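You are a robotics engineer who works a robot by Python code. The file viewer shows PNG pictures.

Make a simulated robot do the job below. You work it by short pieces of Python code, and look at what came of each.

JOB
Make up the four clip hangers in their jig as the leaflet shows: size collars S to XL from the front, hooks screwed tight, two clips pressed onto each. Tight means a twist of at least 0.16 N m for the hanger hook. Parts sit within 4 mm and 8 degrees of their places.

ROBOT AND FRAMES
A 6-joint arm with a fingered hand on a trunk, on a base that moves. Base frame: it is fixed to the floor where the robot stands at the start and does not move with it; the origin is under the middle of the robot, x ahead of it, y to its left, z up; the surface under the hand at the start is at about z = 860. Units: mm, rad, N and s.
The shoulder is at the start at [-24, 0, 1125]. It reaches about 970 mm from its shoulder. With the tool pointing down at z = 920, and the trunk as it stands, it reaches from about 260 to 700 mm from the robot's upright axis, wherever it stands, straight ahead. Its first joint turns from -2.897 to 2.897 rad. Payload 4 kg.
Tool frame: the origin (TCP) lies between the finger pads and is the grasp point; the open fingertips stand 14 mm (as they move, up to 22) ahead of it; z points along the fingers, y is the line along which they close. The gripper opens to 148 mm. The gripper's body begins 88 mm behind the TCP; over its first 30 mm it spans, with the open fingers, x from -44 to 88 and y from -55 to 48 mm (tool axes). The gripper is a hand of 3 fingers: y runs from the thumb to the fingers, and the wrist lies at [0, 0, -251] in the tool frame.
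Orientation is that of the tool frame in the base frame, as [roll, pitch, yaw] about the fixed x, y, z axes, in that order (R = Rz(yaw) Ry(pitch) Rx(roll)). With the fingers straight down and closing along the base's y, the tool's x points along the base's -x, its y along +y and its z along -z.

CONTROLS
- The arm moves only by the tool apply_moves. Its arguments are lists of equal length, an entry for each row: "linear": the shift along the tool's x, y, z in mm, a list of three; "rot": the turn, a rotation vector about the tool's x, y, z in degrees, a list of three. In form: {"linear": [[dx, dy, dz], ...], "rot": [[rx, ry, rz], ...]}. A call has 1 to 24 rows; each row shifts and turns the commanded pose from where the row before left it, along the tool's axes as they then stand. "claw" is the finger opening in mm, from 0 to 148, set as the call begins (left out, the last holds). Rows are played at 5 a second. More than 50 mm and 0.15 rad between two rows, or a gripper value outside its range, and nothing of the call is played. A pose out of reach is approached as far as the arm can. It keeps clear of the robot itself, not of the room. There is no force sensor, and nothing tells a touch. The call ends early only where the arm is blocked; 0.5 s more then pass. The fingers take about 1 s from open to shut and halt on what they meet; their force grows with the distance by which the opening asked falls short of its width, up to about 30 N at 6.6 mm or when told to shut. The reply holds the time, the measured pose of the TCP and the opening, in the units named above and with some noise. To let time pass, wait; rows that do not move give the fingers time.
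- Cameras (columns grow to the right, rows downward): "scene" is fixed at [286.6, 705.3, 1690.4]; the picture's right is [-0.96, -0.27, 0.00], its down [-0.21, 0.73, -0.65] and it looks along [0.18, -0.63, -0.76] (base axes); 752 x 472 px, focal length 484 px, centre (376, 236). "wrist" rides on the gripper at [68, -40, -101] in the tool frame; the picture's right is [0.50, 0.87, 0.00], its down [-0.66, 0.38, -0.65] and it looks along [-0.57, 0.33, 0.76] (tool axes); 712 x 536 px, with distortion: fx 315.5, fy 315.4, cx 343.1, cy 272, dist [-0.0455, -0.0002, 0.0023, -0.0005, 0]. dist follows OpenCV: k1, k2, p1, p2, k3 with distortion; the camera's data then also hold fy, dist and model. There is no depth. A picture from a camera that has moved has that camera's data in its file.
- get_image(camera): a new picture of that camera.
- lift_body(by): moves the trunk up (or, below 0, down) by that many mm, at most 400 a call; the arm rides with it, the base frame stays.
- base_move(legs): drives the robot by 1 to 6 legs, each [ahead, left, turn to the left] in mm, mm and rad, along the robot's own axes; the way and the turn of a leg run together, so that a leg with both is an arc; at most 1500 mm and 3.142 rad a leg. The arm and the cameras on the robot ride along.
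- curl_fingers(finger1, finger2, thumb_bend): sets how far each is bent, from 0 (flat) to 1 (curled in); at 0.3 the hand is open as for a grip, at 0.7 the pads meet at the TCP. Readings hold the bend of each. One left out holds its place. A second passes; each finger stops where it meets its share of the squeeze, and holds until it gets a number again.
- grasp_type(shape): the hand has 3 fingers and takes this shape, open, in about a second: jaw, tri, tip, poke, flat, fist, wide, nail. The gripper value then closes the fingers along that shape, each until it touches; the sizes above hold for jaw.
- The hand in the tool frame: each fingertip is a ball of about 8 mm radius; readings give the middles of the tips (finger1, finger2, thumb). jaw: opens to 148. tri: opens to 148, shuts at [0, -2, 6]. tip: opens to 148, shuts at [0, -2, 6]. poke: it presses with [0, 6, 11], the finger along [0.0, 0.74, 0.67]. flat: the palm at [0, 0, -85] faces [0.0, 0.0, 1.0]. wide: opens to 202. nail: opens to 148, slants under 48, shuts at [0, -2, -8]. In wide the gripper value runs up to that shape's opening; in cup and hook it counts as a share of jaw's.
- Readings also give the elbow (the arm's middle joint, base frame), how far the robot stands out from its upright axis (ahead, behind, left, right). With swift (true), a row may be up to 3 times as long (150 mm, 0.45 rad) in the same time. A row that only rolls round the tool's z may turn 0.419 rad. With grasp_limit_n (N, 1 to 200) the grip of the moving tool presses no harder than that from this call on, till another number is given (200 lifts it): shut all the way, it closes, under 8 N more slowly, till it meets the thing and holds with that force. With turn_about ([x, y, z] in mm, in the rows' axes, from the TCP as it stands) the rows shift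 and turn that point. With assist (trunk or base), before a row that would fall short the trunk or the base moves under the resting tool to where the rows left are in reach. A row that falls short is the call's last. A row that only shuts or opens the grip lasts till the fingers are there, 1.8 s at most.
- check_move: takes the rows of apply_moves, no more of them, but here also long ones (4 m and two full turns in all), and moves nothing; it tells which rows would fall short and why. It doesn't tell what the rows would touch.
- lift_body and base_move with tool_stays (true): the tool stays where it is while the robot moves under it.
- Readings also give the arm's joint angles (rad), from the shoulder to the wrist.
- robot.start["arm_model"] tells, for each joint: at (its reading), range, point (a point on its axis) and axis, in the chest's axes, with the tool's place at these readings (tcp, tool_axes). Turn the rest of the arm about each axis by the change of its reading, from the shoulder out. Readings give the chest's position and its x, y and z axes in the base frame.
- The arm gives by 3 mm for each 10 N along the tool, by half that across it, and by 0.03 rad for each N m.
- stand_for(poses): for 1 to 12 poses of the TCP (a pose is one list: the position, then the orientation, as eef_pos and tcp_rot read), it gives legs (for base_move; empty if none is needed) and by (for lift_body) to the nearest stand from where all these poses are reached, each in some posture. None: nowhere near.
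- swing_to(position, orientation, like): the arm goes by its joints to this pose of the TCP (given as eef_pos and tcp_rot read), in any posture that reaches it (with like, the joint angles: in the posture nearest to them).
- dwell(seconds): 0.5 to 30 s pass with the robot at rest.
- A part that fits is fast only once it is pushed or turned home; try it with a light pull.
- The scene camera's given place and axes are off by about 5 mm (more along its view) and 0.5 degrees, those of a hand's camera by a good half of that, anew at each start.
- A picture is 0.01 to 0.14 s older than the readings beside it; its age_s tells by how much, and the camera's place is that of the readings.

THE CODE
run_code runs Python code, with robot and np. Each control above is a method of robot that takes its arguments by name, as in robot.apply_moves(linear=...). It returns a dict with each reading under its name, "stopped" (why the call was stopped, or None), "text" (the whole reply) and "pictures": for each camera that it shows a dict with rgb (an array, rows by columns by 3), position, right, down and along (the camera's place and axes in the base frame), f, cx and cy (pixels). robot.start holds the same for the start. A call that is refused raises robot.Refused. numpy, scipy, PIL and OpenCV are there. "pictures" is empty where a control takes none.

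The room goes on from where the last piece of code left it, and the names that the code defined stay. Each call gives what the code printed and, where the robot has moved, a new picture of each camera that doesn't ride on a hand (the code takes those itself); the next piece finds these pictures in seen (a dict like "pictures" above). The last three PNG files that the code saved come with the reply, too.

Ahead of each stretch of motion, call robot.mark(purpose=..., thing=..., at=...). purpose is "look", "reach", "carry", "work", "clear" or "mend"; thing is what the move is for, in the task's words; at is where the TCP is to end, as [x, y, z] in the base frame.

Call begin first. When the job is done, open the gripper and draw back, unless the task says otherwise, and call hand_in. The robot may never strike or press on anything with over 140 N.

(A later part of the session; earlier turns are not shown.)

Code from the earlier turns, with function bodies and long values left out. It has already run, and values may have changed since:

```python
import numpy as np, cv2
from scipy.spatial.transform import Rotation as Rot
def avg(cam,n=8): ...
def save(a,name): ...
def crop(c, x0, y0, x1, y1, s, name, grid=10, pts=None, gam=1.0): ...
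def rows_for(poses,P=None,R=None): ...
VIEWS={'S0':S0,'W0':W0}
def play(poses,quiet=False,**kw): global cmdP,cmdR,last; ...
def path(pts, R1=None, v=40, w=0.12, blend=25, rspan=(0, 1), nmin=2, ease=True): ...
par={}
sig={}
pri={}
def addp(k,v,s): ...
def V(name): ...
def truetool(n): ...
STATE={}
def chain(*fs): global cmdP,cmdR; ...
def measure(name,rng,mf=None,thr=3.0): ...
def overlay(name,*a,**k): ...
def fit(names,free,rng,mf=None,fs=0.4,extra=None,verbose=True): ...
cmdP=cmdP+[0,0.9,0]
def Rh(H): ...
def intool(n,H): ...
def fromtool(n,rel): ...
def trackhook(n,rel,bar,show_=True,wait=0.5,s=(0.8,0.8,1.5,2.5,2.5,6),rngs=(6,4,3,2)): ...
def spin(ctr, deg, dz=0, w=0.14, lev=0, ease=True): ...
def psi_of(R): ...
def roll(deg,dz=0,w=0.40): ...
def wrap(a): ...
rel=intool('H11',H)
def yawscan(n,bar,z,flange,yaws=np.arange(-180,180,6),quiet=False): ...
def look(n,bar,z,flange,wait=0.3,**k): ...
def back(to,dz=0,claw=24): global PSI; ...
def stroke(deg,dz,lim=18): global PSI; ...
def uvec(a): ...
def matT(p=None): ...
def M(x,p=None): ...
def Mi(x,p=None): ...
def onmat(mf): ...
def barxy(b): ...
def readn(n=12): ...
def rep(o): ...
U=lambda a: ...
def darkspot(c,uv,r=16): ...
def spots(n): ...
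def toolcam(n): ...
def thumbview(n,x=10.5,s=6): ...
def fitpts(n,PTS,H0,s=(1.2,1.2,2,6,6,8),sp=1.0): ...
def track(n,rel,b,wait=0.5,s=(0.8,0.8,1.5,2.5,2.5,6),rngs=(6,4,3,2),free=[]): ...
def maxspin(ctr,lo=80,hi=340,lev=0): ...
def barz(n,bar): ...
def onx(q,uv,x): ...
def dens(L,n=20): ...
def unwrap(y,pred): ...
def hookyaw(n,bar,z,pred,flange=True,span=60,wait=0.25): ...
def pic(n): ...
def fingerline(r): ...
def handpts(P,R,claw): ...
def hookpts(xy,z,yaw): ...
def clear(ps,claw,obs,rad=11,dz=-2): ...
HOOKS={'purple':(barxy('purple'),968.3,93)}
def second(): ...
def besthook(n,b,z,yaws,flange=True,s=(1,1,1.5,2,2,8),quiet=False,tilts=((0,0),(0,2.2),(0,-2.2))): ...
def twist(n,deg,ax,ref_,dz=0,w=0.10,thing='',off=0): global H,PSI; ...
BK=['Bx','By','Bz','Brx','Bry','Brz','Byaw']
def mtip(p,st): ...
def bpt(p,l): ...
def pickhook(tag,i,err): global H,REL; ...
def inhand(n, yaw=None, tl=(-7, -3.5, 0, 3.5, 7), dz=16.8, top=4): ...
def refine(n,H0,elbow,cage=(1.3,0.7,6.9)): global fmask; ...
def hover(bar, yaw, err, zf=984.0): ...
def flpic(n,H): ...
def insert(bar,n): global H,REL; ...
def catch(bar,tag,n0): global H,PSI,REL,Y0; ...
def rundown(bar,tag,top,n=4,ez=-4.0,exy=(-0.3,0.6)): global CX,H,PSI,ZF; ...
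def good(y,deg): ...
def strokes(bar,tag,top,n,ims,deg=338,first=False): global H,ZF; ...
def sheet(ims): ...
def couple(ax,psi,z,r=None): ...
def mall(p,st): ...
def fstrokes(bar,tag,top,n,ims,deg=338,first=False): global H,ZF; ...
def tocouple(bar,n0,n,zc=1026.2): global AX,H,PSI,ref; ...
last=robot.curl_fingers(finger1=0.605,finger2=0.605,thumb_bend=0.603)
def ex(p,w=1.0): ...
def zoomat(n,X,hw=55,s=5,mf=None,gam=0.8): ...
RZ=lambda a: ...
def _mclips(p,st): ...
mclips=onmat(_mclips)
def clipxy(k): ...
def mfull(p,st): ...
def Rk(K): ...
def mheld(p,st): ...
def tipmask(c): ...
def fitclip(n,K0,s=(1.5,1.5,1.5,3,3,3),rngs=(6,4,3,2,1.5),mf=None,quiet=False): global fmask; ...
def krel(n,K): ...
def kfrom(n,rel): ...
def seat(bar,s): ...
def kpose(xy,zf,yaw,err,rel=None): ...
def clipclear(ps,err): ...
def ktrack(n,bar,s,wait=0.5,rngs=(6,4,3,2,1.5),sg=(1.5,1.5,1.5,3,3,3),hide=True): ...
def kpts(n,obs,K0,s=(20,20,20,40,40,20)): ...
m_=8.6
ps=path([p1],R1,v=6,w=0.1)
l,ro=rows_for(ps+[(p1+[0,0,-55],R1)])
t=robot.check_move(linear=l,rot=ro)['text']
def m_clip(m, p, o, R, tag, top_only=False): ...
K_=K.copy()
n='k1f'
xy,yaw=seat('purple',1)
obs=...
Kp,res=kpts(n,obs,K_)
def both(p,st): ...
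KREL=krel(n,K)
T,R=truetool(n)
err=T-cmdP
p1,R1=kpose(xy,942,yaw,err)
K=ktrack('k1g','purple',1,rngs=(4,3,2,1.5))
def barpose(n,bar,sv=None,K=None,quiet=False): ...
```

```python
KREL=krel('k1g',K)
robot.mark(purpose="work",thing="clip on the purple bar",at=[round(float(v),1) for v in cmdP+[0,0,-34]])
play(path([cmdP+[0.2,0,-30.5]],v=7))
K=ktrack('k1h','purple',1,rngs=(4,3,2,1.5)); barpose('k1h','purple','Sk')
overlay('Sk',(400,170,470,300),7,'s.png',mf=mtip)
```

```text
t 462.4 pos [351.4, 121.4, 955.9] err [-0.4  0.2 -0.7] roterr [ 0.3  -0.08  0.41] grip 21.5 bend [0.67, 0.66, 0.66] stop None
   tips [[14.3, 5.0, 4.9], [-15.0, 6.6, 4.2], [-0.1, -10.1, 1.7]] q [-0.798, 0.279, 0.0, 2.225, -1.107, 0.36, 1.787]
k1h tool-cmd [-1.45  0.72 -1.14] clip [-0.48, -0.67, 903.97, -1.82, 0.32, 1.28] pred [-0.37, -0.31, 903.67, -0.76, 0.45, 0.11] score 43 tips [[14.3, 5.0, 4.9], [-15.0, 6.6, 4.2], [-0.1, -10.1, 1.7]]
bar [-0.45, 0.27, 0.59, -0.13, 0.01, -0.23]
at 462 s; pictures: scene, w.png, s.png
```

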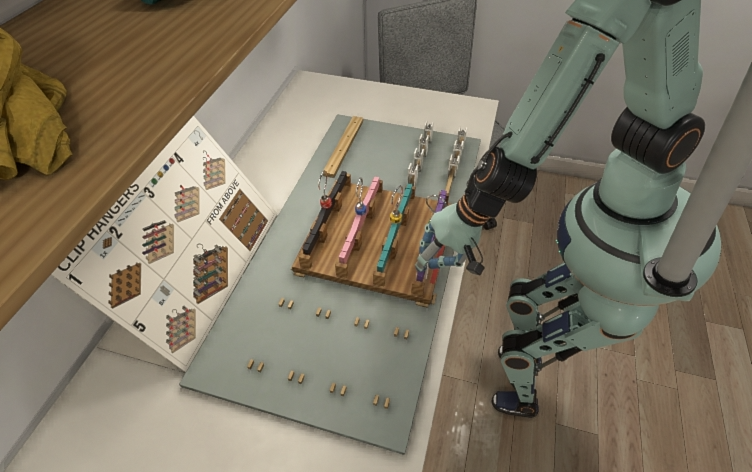

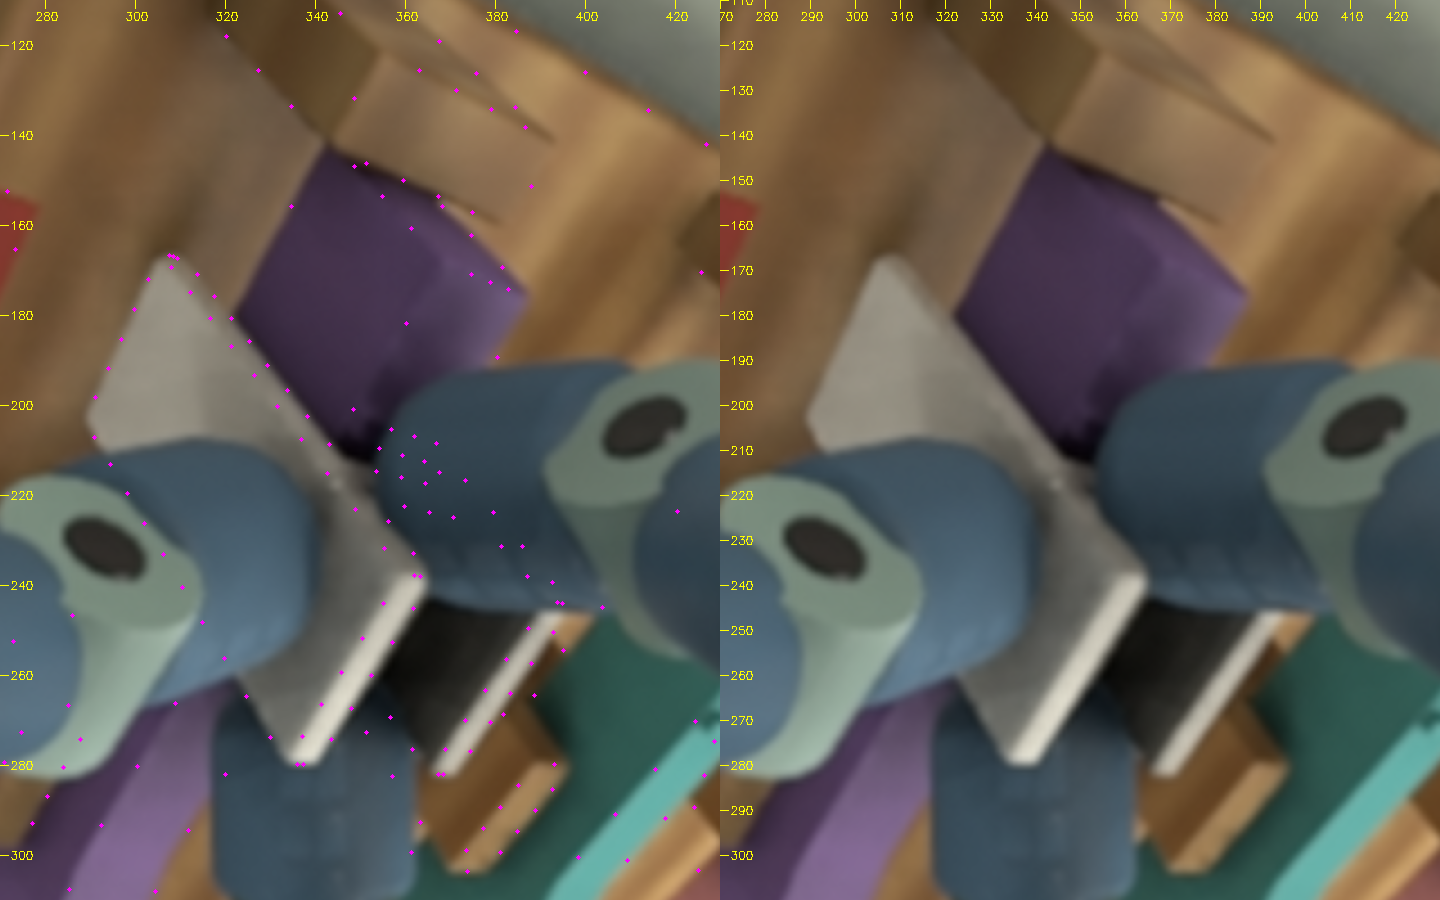

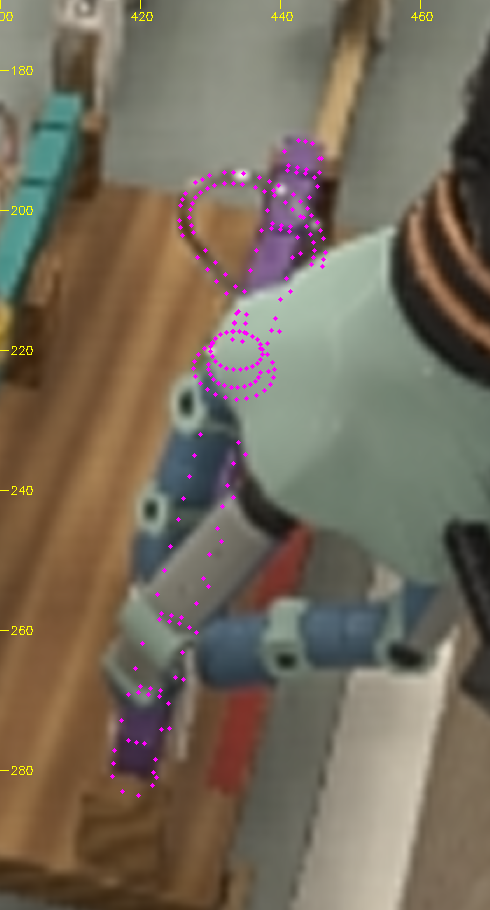

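```python
KREL=krel('k1h',K)
K=ktrack('k1i','purple',1,wait=0)
o=barpose('k1i','purple','s_k1i')
from PIL import Image
Image.fromarray(np.clip(VIEWS['k1i']['rgb'],0,255).astype(np.uint8)).resize((1424,1072),Image.LANCZOS).save('wf.png')
Image.fromarray(np.clip(VIEWS['s_k1i']['rgb'],0,255).astype(np.uint8)).resize((1504,944),Image.LANCZOS).save('sf.png')
print(last['text'])
```

```text
k1i tool-cmd [-1.41  0.73 -1.14] clip [-0.45, -0.7, 904.03, -1.87, 0.31, 1.32] pred [-0.41, -0.73, 903.97, -1.83, 0.34, 1.22] score 43 tips [[14.3, 5.0, 4.9], [-15.0, 6.6, 4.2], [-0.1, -10.1, 1.7]]
bar [-0.44, 0.21, 0.59, -0.15, -0.04, -0.22]
clock: 462.4
eef_pos: [351.4, 121.4, 955.9]
tcp_rot: [2.719, -0.085, 1.596]
grip_width: 21.5
shape: jaw
bend: [0.67, 0.66, 0.66]
fingertips: [[14.3, 5.0, 4.9], [-15.0, 6.6, 4.2], [-0.1, -10.1, 1.7]]
joint angles: [-0.798, 0.279, 0.0, 2.225, -1.107, 0.36, 1.787]
elbow: [120.6, -69.4, 1458.5]
joints allow a turn about the tool's z of: [1.222, -4.712]
trunk travel left (down, up): [-275.0, 42.0]
robot x, y, heading: [0.1, -170.6, -0.003]
stands out: [376.0, 278.0, 375.0, 260.0]
chest position: [-53.7, -170.1, 1129.1]
chest axes: [[0.9912, -0.0016, -0.1321], [0.0016, 1.0, 0.0001], [0.1321, -0.0003, 0.9912]]
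at 462 s; pictures: w.png, wf.png, sf.png
```

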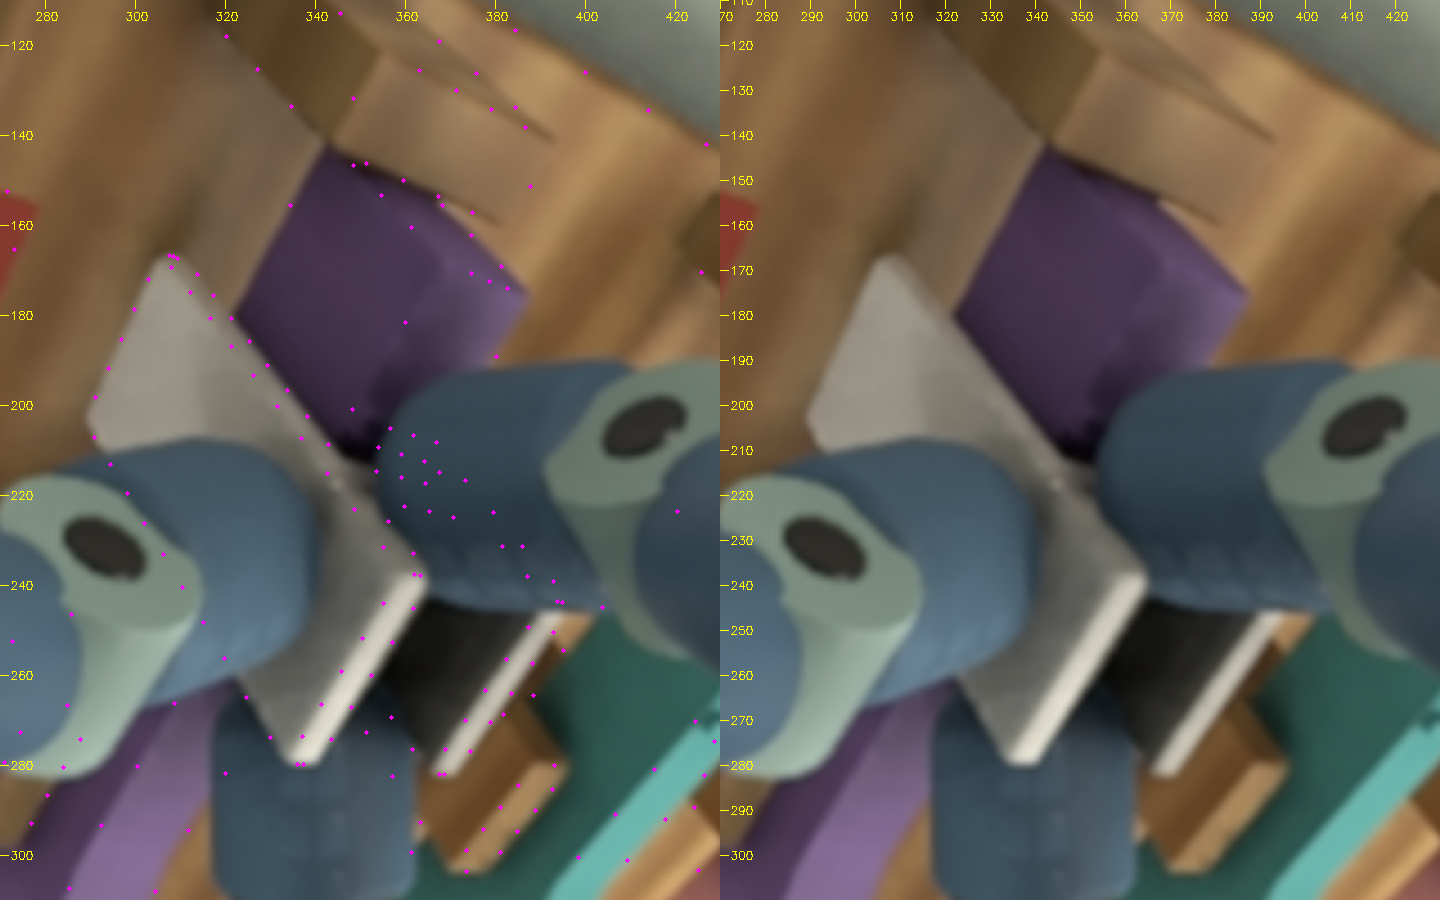

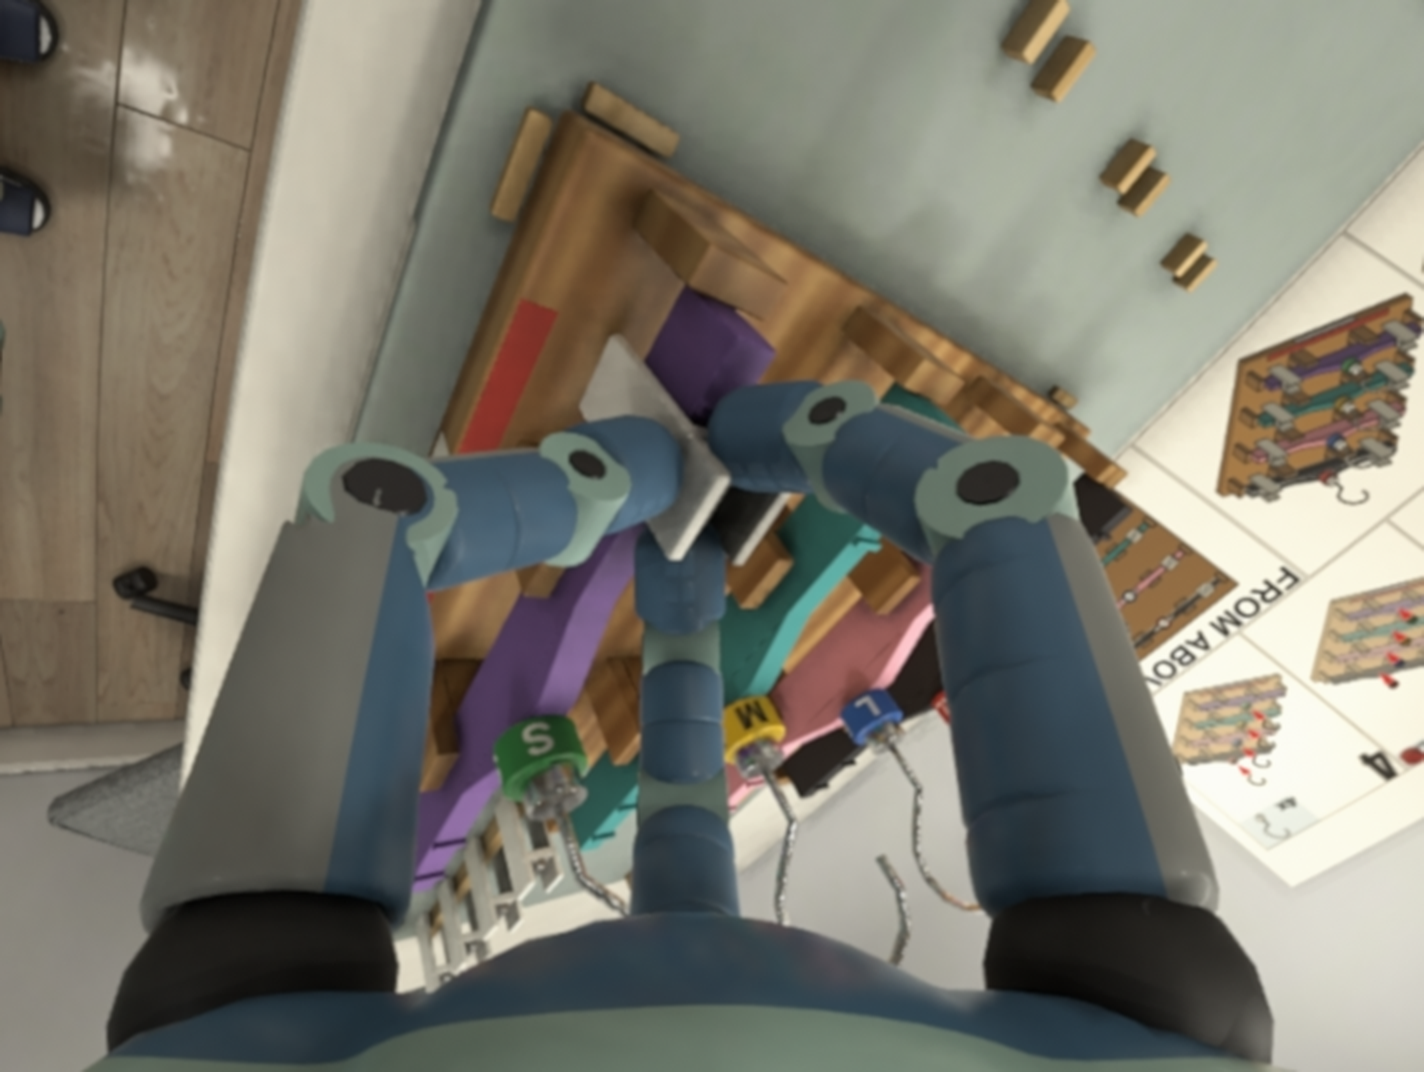

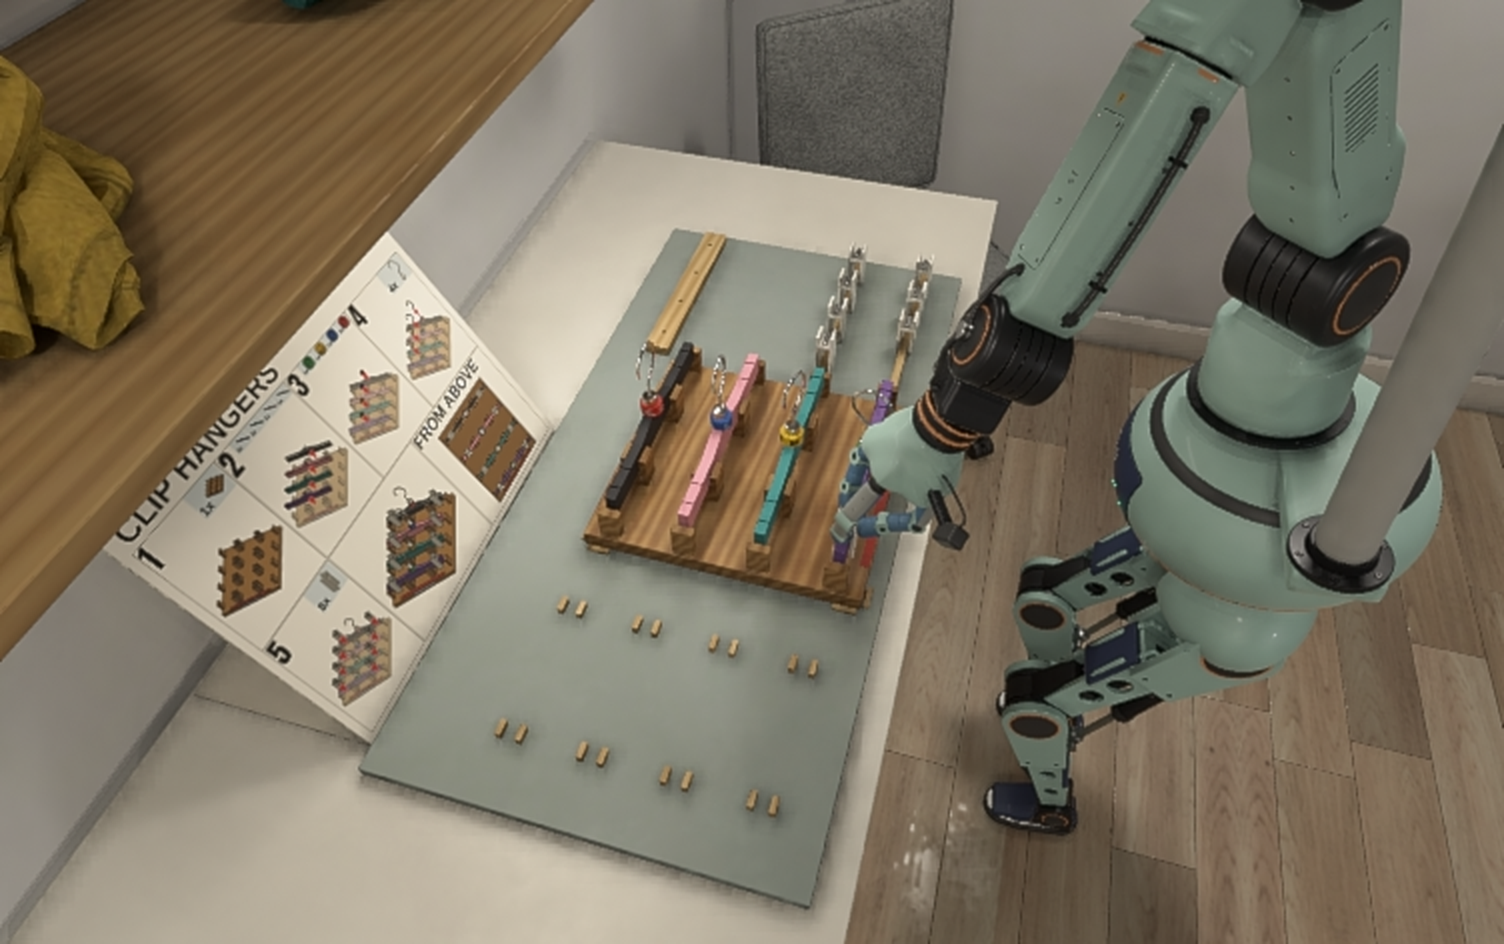

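```python
KREL=krel('k1i',K)
tgt=cmdP+[0,0.2,-4]
robot.mark(purpose='work',thing='clip onto purple bar, left end',at=tgt.tolist())
play(path([tgt],v=2,ease=False))
K=ktrack('k1j','purple',1,wait=0.3)
o=barpose('k1j','purple','s_k1j')
```

```text
t 463.2 pos [351.0, 122.1, 954.2] err [-0.8  0.7  1.6] roterr [ 0.24 -0.19  0.29] grip 21.5 bend [0.67, 0.66, 0.66] stop None
   tips [[14.2, 4.0, 4.8], [-14.6, 7.2, 4.3], [-0.1, -10.1, 1.7]] q [-0.801, 0.288, 0.0, 2.222, -1.122, 0.361, 1.806]
k1j tool-cmd [-1.44  1.66  0.63] clip [-0.86, -1.61, 901.91, -4.37, 0.21, 3.03] pred [-1.2, -0.43, 901.8, -1.98, 0.28, 1.4] score 43 tips [[14.2, 4.0, 4.8], [-14.6, 7.2, 4.3], [-0.1, -10.1, 1.7]]
bar [-0.18, 1.07, 1.29, -1.41, -0.33, 0.41]
at 463 s; pictures: scene, w.png
```

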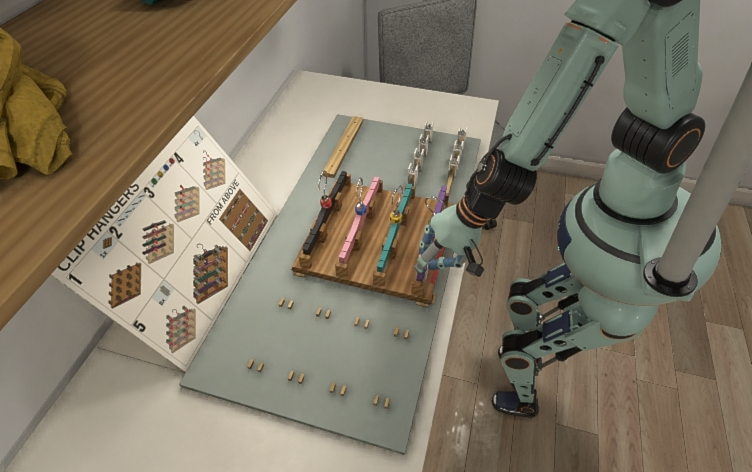

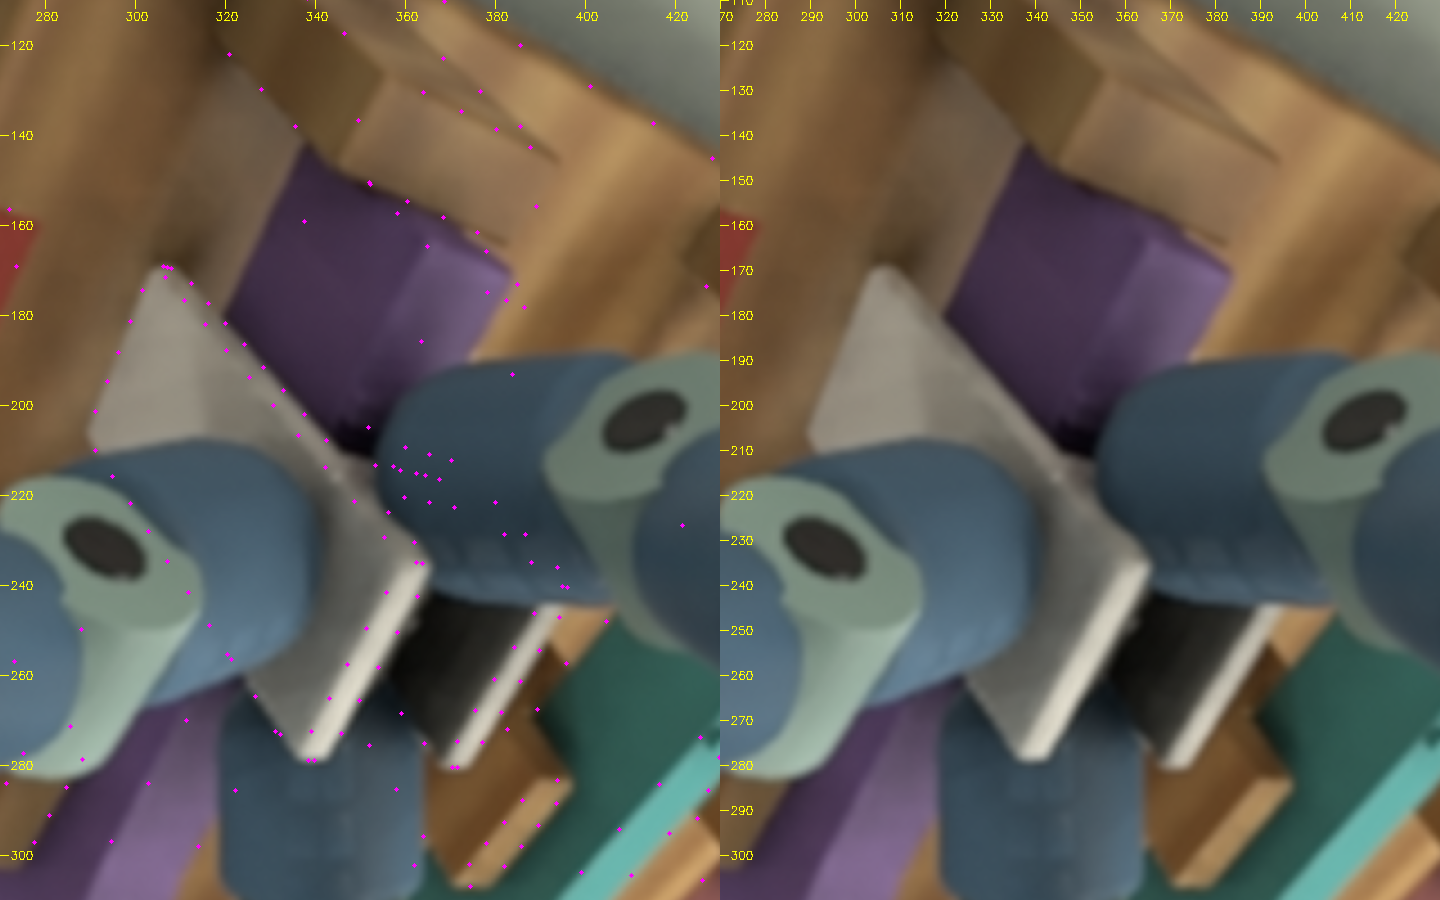

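```python
print({k:round(v,2) for k,v in par.items() if not k.startswith(('k','w','s_')) and len(k)<9})
KREL=krel('k1j',K)
tgt=cmdP+[0,-0.5,-4]
robot.mark(purpose='work',thing='clip onto purple bar, left end',at=tgt.tolist())
play(path([tgt],v=2,ease=False))
K=ktrack('k1k','purple',1,wait=0.3)
o=barpose('k1k','purple','s_k1k')
```

```text
float64(-0.07), 'h3h_tz': np.float64(1.09), 'h3h_rz': np.float64(-0.02), 'h3k0_tx': np.float64(-1.23), 'h3k0_rx': np.float64(0.08), 'h3k0_ty': np.float64(-1.07), 'h3k0_ry': np.float64(0.12), 'h3k0_tz': np.float64(0.51), 'h3k0_rz': np.float64(-0.02), 'h3l0_tx': np.float64(-0.3), 'h3l0_rx': np.float64(0.05), 'h3l0_ty': np.float64(-1.08), 'h3l0_ry': np.float64(0.11), 'h3l0_tz': np.float64(1.09), 'h3l0_rz': np.float64(-0.02), 'h3m_tx': np.float64(-0.15), 'h3m_rx': np.float64(0.13), 'h3m_ty': np.float64(-1.84), 'h3m_ry': np.float64(0.06), 'h3m_tz': np.float64(0.47), 'h3m_rz': np.float64(-0.03), 'h3n_tx': np.float64(1.07), 'h3n_rx': np.float64(0.13), 'h3n_ty': np.float64(0.35), 'h3n_ry': np.float64(0.0), 'h3n_tz': np.float64(-0.12), 'h3n_rz': np.float64(-0.07), 'h3o_tx': np.float64(0.01), 'h3o_rx': np.float64(0.0), 'h3o_ty': np.float64(-0.37), 'h3o_ry': np.float64(0.01), 'h3o_tz': np.float64(0.92), 'h3o_rz': np.float64(0.04), 'h3p_tx': np.float64(-0.71), 'h3p_rx': np.float64(0.16), 'h3p_ty': np.float64(-0.83), 'h3p_ry': np.float64(-0.04), 'h3p_tz': np.float64(0.16), 'h3p_rz': np.float64(0.08), 'h3qk0_tx': np.float64(-0.54), 'h3qk0_rx': np.float64(0.1), 'h3qk0_ty': np.float64(-0.79), 'h3qk0_ry': np.float64(-0.05), 'h3qk0_tz': np.float64(-0.47), 'h3qk0_rz': np.float64(-0.04), 'h3ql0_tx': np.float64(-0.62), 'h3ql0_rx': np.float64(0.05), 'h3ql0_ty': np.float64(-1.46), 'h3ql0_ry': np.float64(0.01), 'h3ql0_tz': np.float64(0.51), 'h3ql0_rz': np.float64(0.0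), 'h3qk1_tx': np.float64(0.34), 'h3qk1_rx': np.float64(0.16), 'h3qk1_ty': np.float64(-0.84), 'h3qk1_ry': np.float64(-0.09), 'h3qk1_tz': np.float64(-0.36), 'h3qk1_rz': np.float64(0.14), 'h3ql1_tx': np.float64(-0.77), 'h3ql1_rx': np.float64(0.04), 'h3ql1_ty': np.float64(0.19), 'h3ql1_ry': np.float64(-0.05), 'h3ql1_tz': np.float64(0.02), 'h3ql1_rz': np.float64(0.16), 'h3r_tx': np.float64(-0.35), 'h3r_rx': np.float64(0.12), 'h3r_ty': np.float64(0.58), 'h3r_ry': np.float64(-0.0), 'h3r_tz': np.float64(0.89), 'h3r_rz': np.float64(0.08), 'h3s_tx': np.float64(-0.19), 'h3s_rx': np.float64(0.09), 'h3s_ty': np.float64(0.39), 'h3s_ry': np.float64(-0.02), 'h3s_tz': np.float64(-0.4), 'h3s_rz': np.float64(0.08), 'h3t_tx': np.float64(-0.43), 'h3t_rx': np.float64(0.26), 'h3t_ty': np.float64(0.04), 'h3t_ry': np.float64(0.03), 'h3t_tz': np.float64(1.24), 'h3t_rz': np.float64(0.26), 'h3u_tx': np.float64(-0.14), 'h3u_rx': np.float64(-0.08), 'h3u_ty': np.float64(0.41), 'h3u_ry': np.float64(0.02), 'h3u_tz': np.float64(1.05), 'h3u_rz': np.float64(-0.01), 'h3v_tx': np.float64(-0.3), 'h3v_rx': np.float64(0.06), 'h3v_ty': np.float64(0.89), 'h3v_ry': np.float64(0.06), 'h3v_tz': np.float64(0.27), 'h3v_rz': np.float64(0.08), 'h3w_tx': np.float64(0.49), 'h3w_rx': np.float64(0.12), 'h3w_ty': np.float64(0.97), 'h3w_ry': np.float64(-0.0), 'h3w_tz': np.float64(0.72), 'h3w_rz': np.float64(0.15), 'h3x_tx': np.float64(-1.59), 'h3x_rx': np.float64(-0.07), 'h3x_ty': np.float64(0.36), 'h3x_ry': np.float64(-0.02), 'h3x_tz': np.float64(0.9), 'h3x_rz': np.float64(-0.07), 'h3y_tx': np.float64(-0.8), 'h3y_rx': np.float64(-0.15), 'h3y_ty': np.float64(-0.22), 'h3y_ry': np.float64(-0.03), 'h3y_tz': np.float64(1.81), 'h3y_rz': np.float64(-0.08), 'h4a_tx': np.float64(1.23), 'h4a_rx': np.float64(-0.02), 'h4a_ty': np.float64(-0.39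), 'h4a_ry': np.float64(0.03), 'h4a_tz': np.float64(1.13), 'h4a_rz': np.float64(-0.0), 'h4b_tx': np.float64(0.74), 'h4b_rx': np.float64(0.06), 'h4b_ty': np.float64(-0.44), 'h4b_ry': np.float64(-0.01), 'h4b_tz': np.float64(-0.42), 'h4b_rz': np.float64(-0.06), 'h4c_tx': 0.0, 'h4c_rx': 0.0, 'h4c_ty': 0.0, 'h4c_ry': 0.0, 'h4c_tz': 0.0, 'h4c_rz': 0.0, 'h4d_tx': np.float64(0.55), 'h4d_rx': np.float64(0.09), 'h4d_ty': np.float64(0.66), 'h4d_ry': np.float64(-0.05), 'h4d_tz': np.float64(0.04), 'h4d_rz': np.float64(-0.02), 'h4e_tx': np.float64(-0.56), 'h4e_rx': np.float64(0.1), 'h4e_ty': np.float64(1.41), 'h4e_ry': np.float64(-0.05), 'h4e_tz': np.float64(-0.75), 'h4e_rz': np.float64(0.03), 'h4g_tx': np.float64(-1.61), 'h4g_rx': np.float64(0.05), 'h4g_ty': np.float64(0.02), 'h4g_ry': np.float64(0.0), 'h4g_tz': np.float64(0.42), 'h4g_rz': np.float64(0.12), 'h4h_tx': np.float64(-1.08), 'h4h_rx': np.float64(0.0), 'h4h_ty': np.float64(0.26), 'h4h_ry': np.float64(0.11), 'h4h_tz': np.float64(-0.77), 'h4h_rz': np.float64(0.04), 'h4k0_tx': np.float64(-0.8), 'h4k0_rx': np.float64(0.04), 'h4k0_ty': np.float64(0.35), 'h4k0_ry': np.float64(0.15), 'h4k0_tz': np.float64(-0.31), 'h4k0_rz': np.float64(0.01), 'h4l0_tx': np.float64(-0.99), 'h4l0_rx': np.float64(0.07), 'h4l0_ty': np.float64(0.53), 'h4l0_ry': np.float64(0.17), 'h4l0_tz': np.float64(-0.56), 'h4l0_rz': np.float64(0.06), 'h4k1_tx': np.float64(-0.11), 'h4k1_rx': np.float64(0.06), 'h4k1_ty': np.float64(0.71), 'h4k1_ry': np.float64(-0.1), 'h4k1_tz': np.float64(0.04), 'h4k1_rz': np.float64(0.1), 'h4l1_tx': np.float64(-1.79), 'h4l1_rx': np.float64(0.1), 'h4l1_ty': np.float64(1.31), 'h4l1_ry': np.float64(0.28), 'h4l1_tz': np.float64(0.42), 'h4l1_rz': np.float64(0.02), 'h4k2_tx': np.float64(-1.02), 'h4k2_rx': np.float64(0.09), 'h4k2_ty': np.float64(1.27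), 'h4k2_ry': np.float64(-0.12), 'h4k2_tz': np.float64(0.85), 'h4k2_rz': np.float64(0.23), 'h4l2_tx': np.float64(-1.24), 'h4l2_rx': np.float64(0.06), 'h4l2_ty': np.float64(1.22), 'h4l2_ry': np.float64(0.17), 'h4l2_tz': np.float64(0.51), 'h4l2_rz': np.float64(0.02), 'h4k3_tx': np.float64(-0.53), 'h4k3_rx': np.float64(0.08), 'h4k3_ty': np.float64(1.3), 'h4k3_ry': np.float64(0.09), 'h4k3_tz': np.float64(-0.05), 'h4k3_rz': np.float64(0.17), 'h4l3_tx': np.float64(-0.92), 'h4l3_rx': np.float64(0.05), 'h4l3_ty': np.float64(0.47), 'h4l3_ry': np.float64(0.06), 'h4l3_tz': np.float64(0.72), 'h4l3_rz': np.float64(-0.02), 'h4u_tx': np.float64(-1.23), 'h4u_rx': np.float64(0.14), 'h4u_ty': np.float64(1.24), 'h4u_ry': np.float64(-0.0), 'h4u_tz': np.float64(0.18), 'h4u_rz': np.float64(0.08), 'h4v_tx': np.float64(-1.12), 'h4v_rx': np.float64(-0.02), 'h4v_ty': np.float64(0.18), 'h4v_ry': np.float64(-0.16), 'h4v_tz': np.float64(0.44), 'h4v_rz': np.float64(0.04), 'h4w_tx': np.float64(-0.05), 'h4w_rx': np.float64(-0.0), 'h4w_ty': np.float64(0.8), 'h4w_ry': np.float64(-0.05), 'h4w_tz': np.float64(-0.15), 'h4w_rz': np.float64(0.15), 'h4x_tx': np.float64(-1.4), 'h4x_rx': np.float64(-0.04), 'h4x_ty': np.float64(1.03), 'h4x_ry': np.float64(0.01), 'h4x_tz': np.float64(0.88), 'h4x_rz': np.float64(0.03), 'h4y_tx': np.float64(-1.3), 'h4y_rx': np.float64(-0.01), 'h4y_ty': np.float64(1.29), 'h4y_ry': np.float64(-0.0), 'h4y_tz': np.float64(0.66), 'h4y_rz': np.float64(0.01), 'h4z_tx': np.float64(0.14), 'h4z_rx': np.float64(0.04), 'h4z_ty': np.float64(0.39), 'h4z_ry': np.float64(-0.01), 'h4z_tz': np.float64(2.29), 'h4z_rz': np.float64(-0.05), 'h4A_tx': np.float64(-0.32), 'h4A_rx': np.float64(-0.07), 'h4A_ty': np.float64(1.02), 'h4A_ry': np.float64(-0.02), 'h4A_tz': np.float64(1.26), 'h4A_rz': np.float64(0.09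), 'h4B_tx': np.float64(-0.68), 'h4B_rx': np.float64(-0.07), 'h4B_ty': np.float64(0.49), 'h4B_ry': np.float64(0.12), 'h4B_tz': np.float64(1.68), 'h4B_rz': np.float64(0.01), 'rlw': np.float64(4.86), 'rlz': np.float64(879.83), 'rly': np.float64(-147.57), 'rlA': np.float64(340.59), 'rlB': np.float64(430.81), 'h4C_tx': np.float64(-0.14), 'h4C_rx': np.float64(0.11), 'h4C_ty': np.float64(-0.86), 'h4C_ry': np.float64(0.13), 'h4C_tz': np.float64(0.48), 'h4C_rz': np.float64(0.07), 'Kx': np.float64(358.93), 'Ky': np.float64(121.15), 'Kz': np.float64(901.91), 'Krx': np.float64(-4.37), 'Kry': np.float64(0.21), 'Krz': np.float64(2.7)}
t 464.1 pos [350.6, 121.8, 951.9] err [-1.2  0.9  3.3] roterr [ 0.3  -0.36  0.16] grip 21.4 bend [0.66, 0.67, 0.66] stop None
   tips [[16.1, 4.5, 4.7], [-13.3, 7.9, 3.0], [0.0, -9.2, 1.5]] q [-0.801, 0.293, 0.0, 2.227, -1.15, 0.356, 1.838]
k1k tool-cmd [-2.06  1.57  2.01] clip [-1.18, -4.35, 899.76, -7.88, 0.75, 4.97] pred [-1.21, -2.71, 899.3, -4.35, 0.09, 2.98] score 45 tips [[16.1, 4.5, 4.7], [-13.3, 7.9, 3.0], [0.0, -9.2, 1.5]]
bar [-0.36, 1.22, 0.07, -0.17, -0.35, 0.16]
at 464 s; pictures: scene, w.png
```

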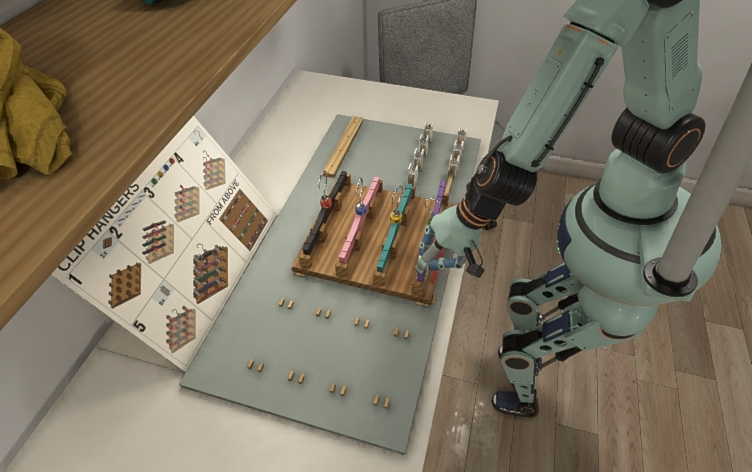

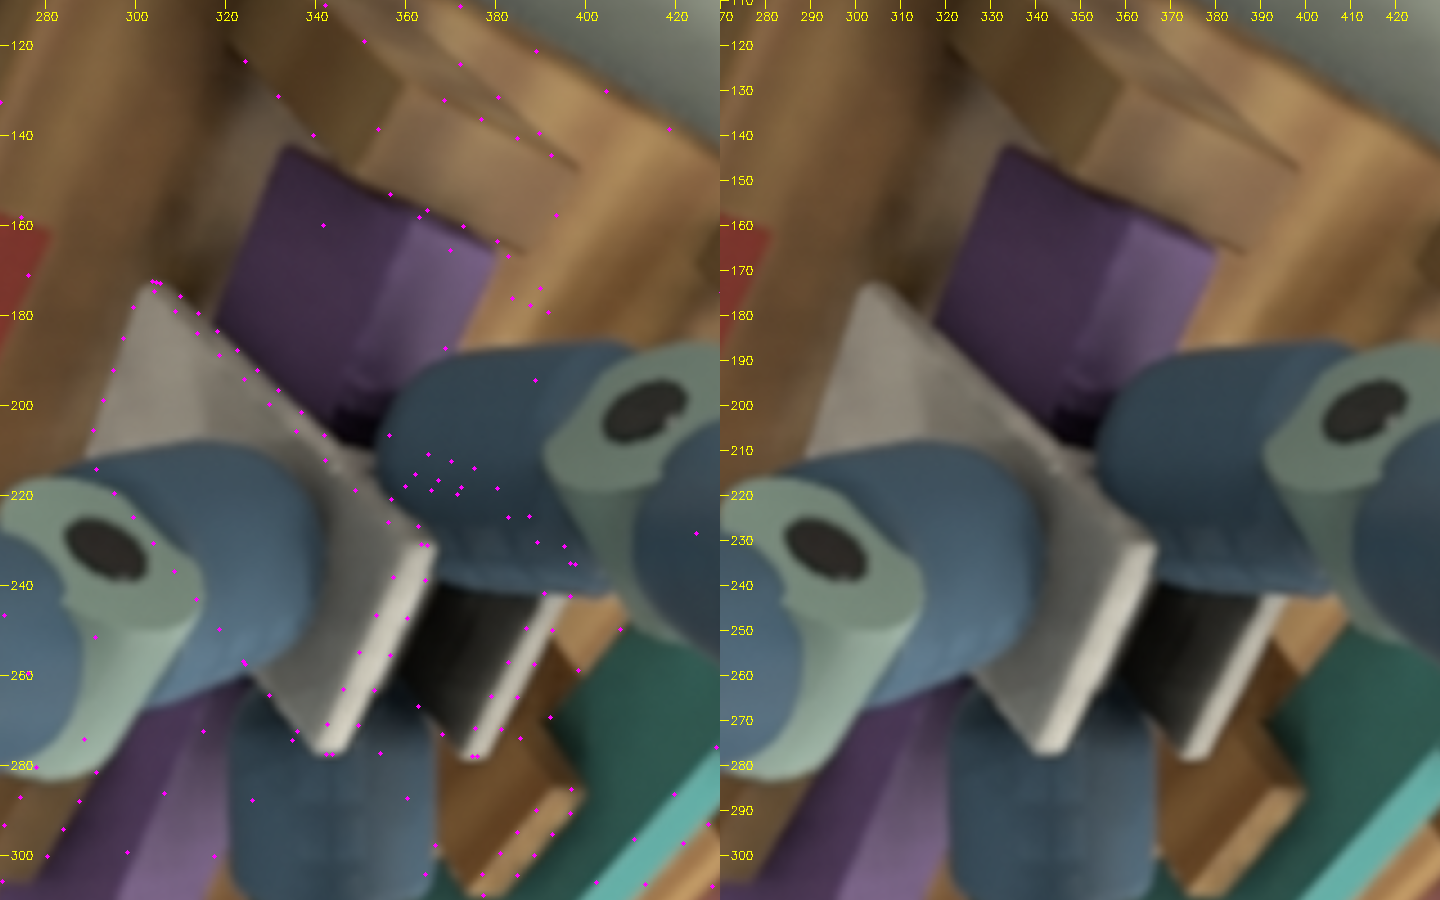

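```python
ims=[]
for n in ['s_k1i','s_k1j','s_k1k']:
    ims.append(crop(VIEWS[n],400,175,470,300,7,None))
save(np.hstack(ims),'a.png')
ims=[]
for n in ['k1i','k1j','k1k']:
    ims.append(crop(VIEWS[n],190,230,350,470,3.5,None))
save(np.hstack(ims),'b.png')
```

```text
at 464 s; pictures: a.png, b.png
```

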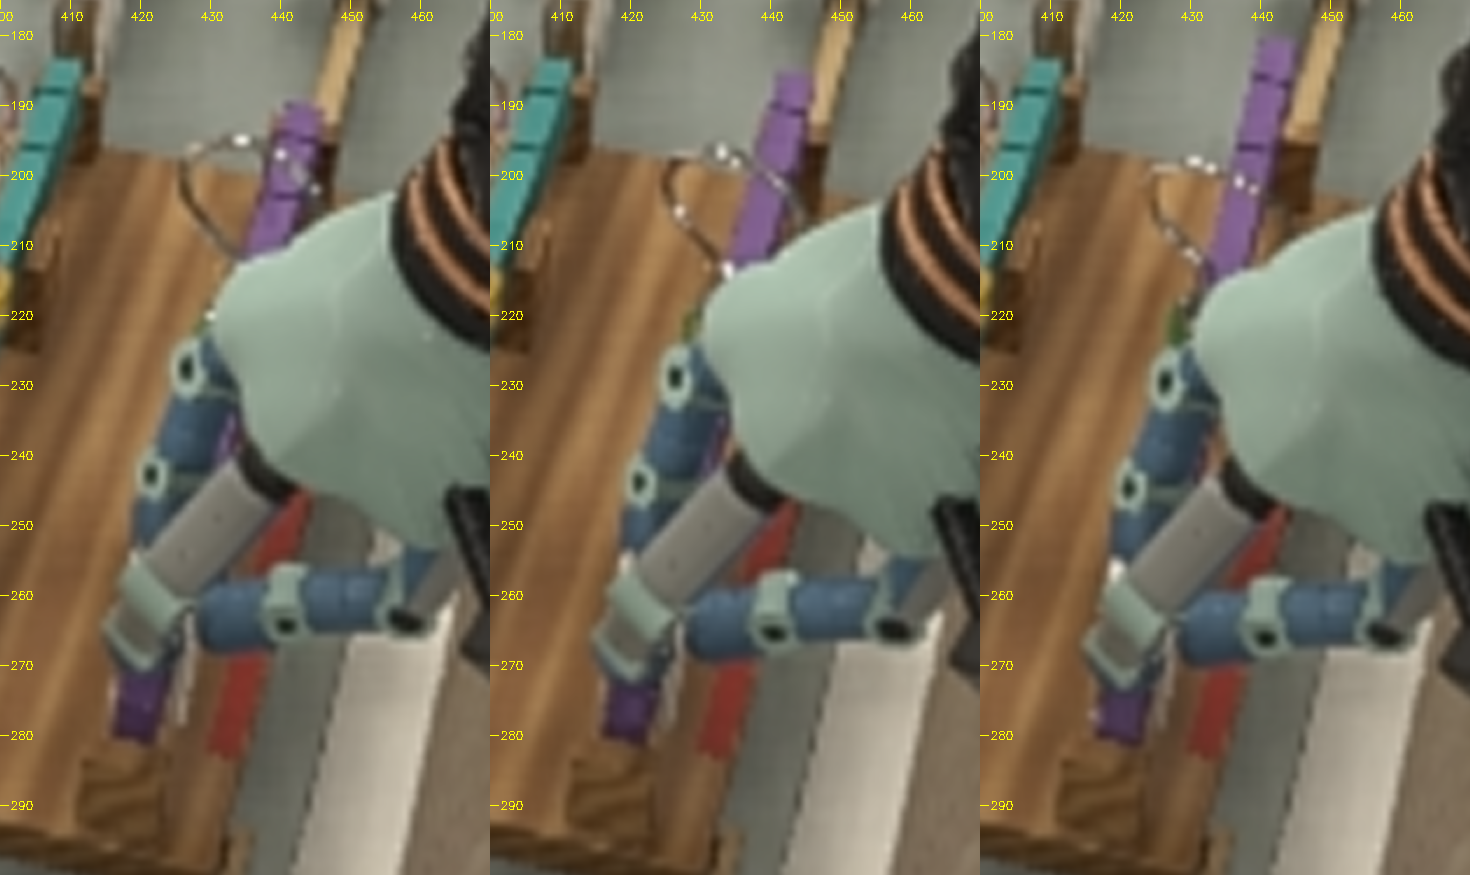

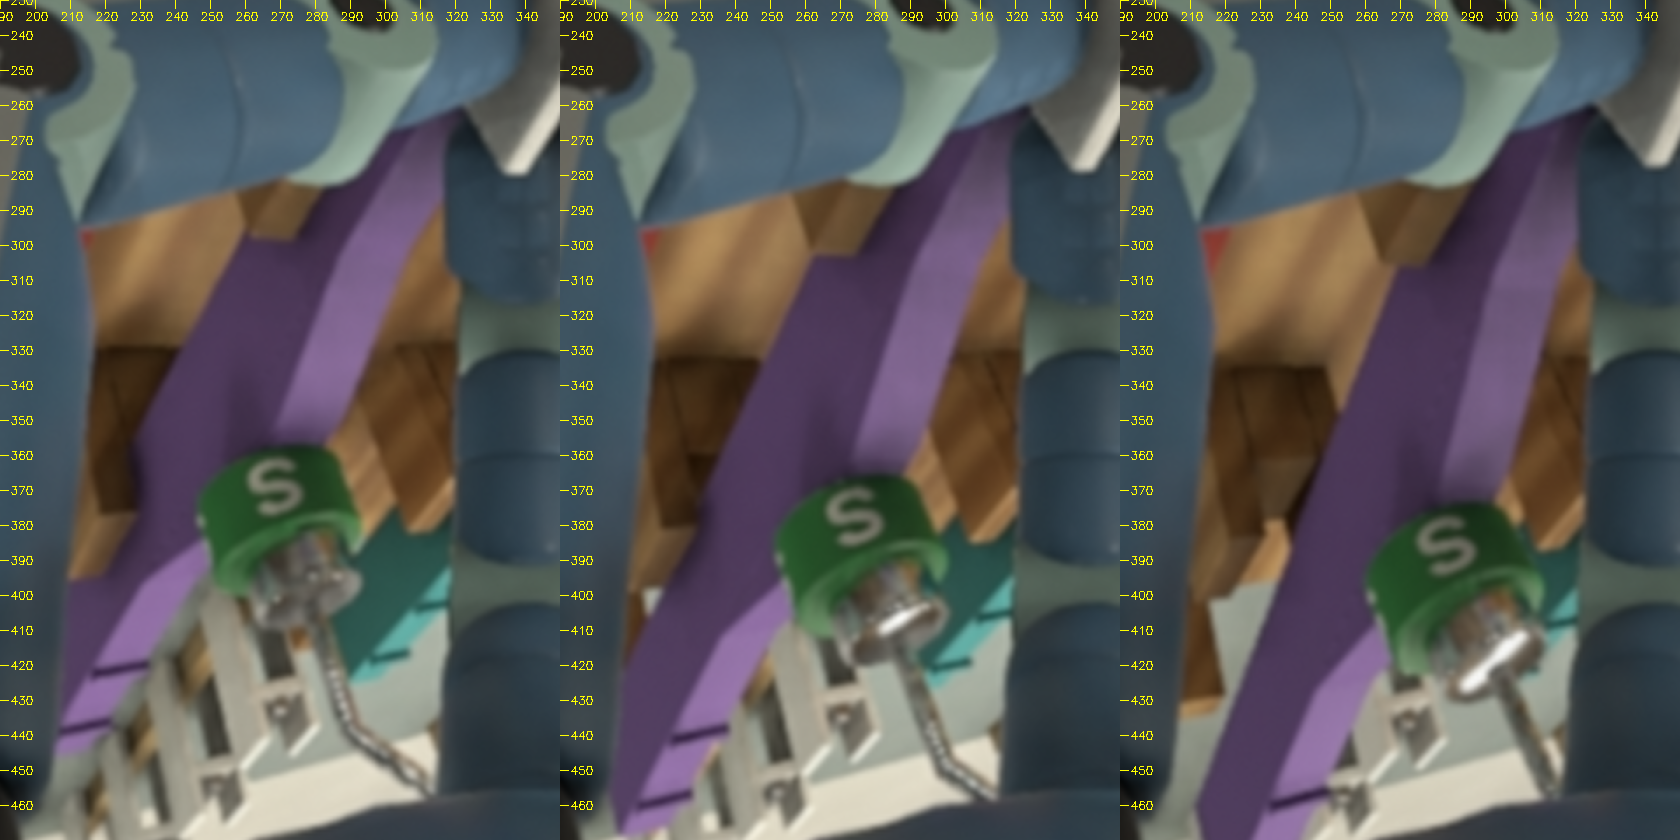

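```python
def barfit(n,bar,sv=None,s=1,pitches=(0,2,4,6,8,10,12),quiet=False):
    b=barxy(bar); th=par[bar+'Jth']+par['matth']; best=None
    vs=[n]+([sv] if sv else [])
    for a in pitches:
        Rr=Rot.from_euler('x',-s*a,degrees=True).as_matrix(); piv=np.array([0,s*62,0]); o=np.r_[b,913.55]+piv-Rr@piv
        for k,v,s_ in zip(BK,[o[0],o[1],o[2],-s*a,0,th,HOOKS[bar][2]+0.5],[1,2,3,3,2,0.5,0.5]): addp(k,v,s_)
        for rng in (6,4,3,2): fit(vs,BK[:6],rng,mf=mtip,verbose=False)
        sc=sum((lambda o:o[:,5].sum() if len(o) else 0)(measure(v,0.8,mtip)) for v in vs); B=np.array([par[k] for k in BK[:6]])
        if best is None or sc>best[0]: best=(sc,B)
    sc,B=best
    for k,v in zip(BK,B): par[k]=v
    if not quiet: print(n,'bar',(B-[b[0],b[1],913.55,0,0,th]).round(2).tolist(),'score',round(sc))
    return B
def relto(K,B):
    RB=Rk(B); return np.r_[RB.T@(K[:3]-B[:3])+[0,0,913.55],Rot.from_matrix(RB.T@Rk(K)).as_euler('xyz',degrees=True)]
KS={}
Kc=K.copy()
for n,sv in [('k1k','s_k1k'),('k1j','s_k1j'),('k1i','s_k1i'),('k1h',None),('k1g',None),('k1f',None)]:
    B=barfit(n,'purple',sv)
    rel=krel('k1k',K) if n=='k1k' else rel
    Kc,sc=fitclip(n,kfrom(n,rel),s=(3,3,3,5,5,5),rngs=(8,6,4,3,2,1.5),quiet=True); rel=krel(n,Kc); KS[n]=(Kc,B)
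    T,R=truetool(n)
    print('   clip',Kc.round(2).tolist(),round(sc),'in bar',relto(Kc,B).round(2).tolist(),'tool-cmd',(T-V(n)['cmdP']).round(2),'cmdz',V(n)['cmdP'][2].round(1))
```

```text
k1k bar [0.83, -1.85, 11.85, -11.02, -0.61, 0.77] score 225
   clip [358.44, 118.88, 899.81, -8.02, 0.71, 4.63] 45 in bar [-1.03, 95.64, 906.12, 3.01, 0.49, 4.37] tool-cmd [-2.06  1.57  2.01] cmdz 948.6
k1j bar [-0.67, -0.43, 6.26, -5.14, 0.09, 0.33] score 218
   clip [358.96, 121.1, 901.9, -4.47, 0.19, 2.74] 43 in bar [0.58, 94.48, 904.06, 0.66, -0.14, 2.75] tool-cmd [-1.44  1.66  0.63] cmdz 952.6
k1i bar [-1.06, 0.18, 1.03, -0.14, -0.15, 0.21] score 223
   clip [358.6, 121.3, 904.04, -1.9, 0.29, 1.2] 42 in bar [0.36, 92.87, 903.23, -1.76, 0.44, 1.32] tool-cmd [-1.41  0.73 -1.14] cmdz 956.6
k1h bar [-1.32, 0.71, 1.19, -0.21, -0.12, 0.1] score 86
   clip [358.57, 121.32, 904.04, -1.87, 0.28, 1.2] 43 in bar [0.43, 92.37, 903.17, -1.66, 0.4, 1.44] tool-cmd [-1.45  0.72 -1.14] cmdz 956.6
k1g bar [-1.44, -0.19, 0.97, 0.03, 0.3, -0.26] score 86
   clip [358.42, 121.83, 933.32, -0.92, 0.48, -0.02] 54 in bar [-0.28, 93.75, 932.3, -0.95, 0.18, 0.58] tool-cmd [-1.24  0.82 -2.24] cmdz 987.1
k1f bar [-0.84, -1.57, -0.08, -0.24, 0.08, -0.45] score 115
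   clip [357.4, 122.57, 946.92, -0.25, -0.2, -0.74] 56 in bar [-2.2, 95.7, 947.41, -0.01, -0.28, 0.04] tool-cmd [-1.63  1.31 -2.26] cmdz 1000.8
at 464 s; pictures: none, as the robot has not moved
```

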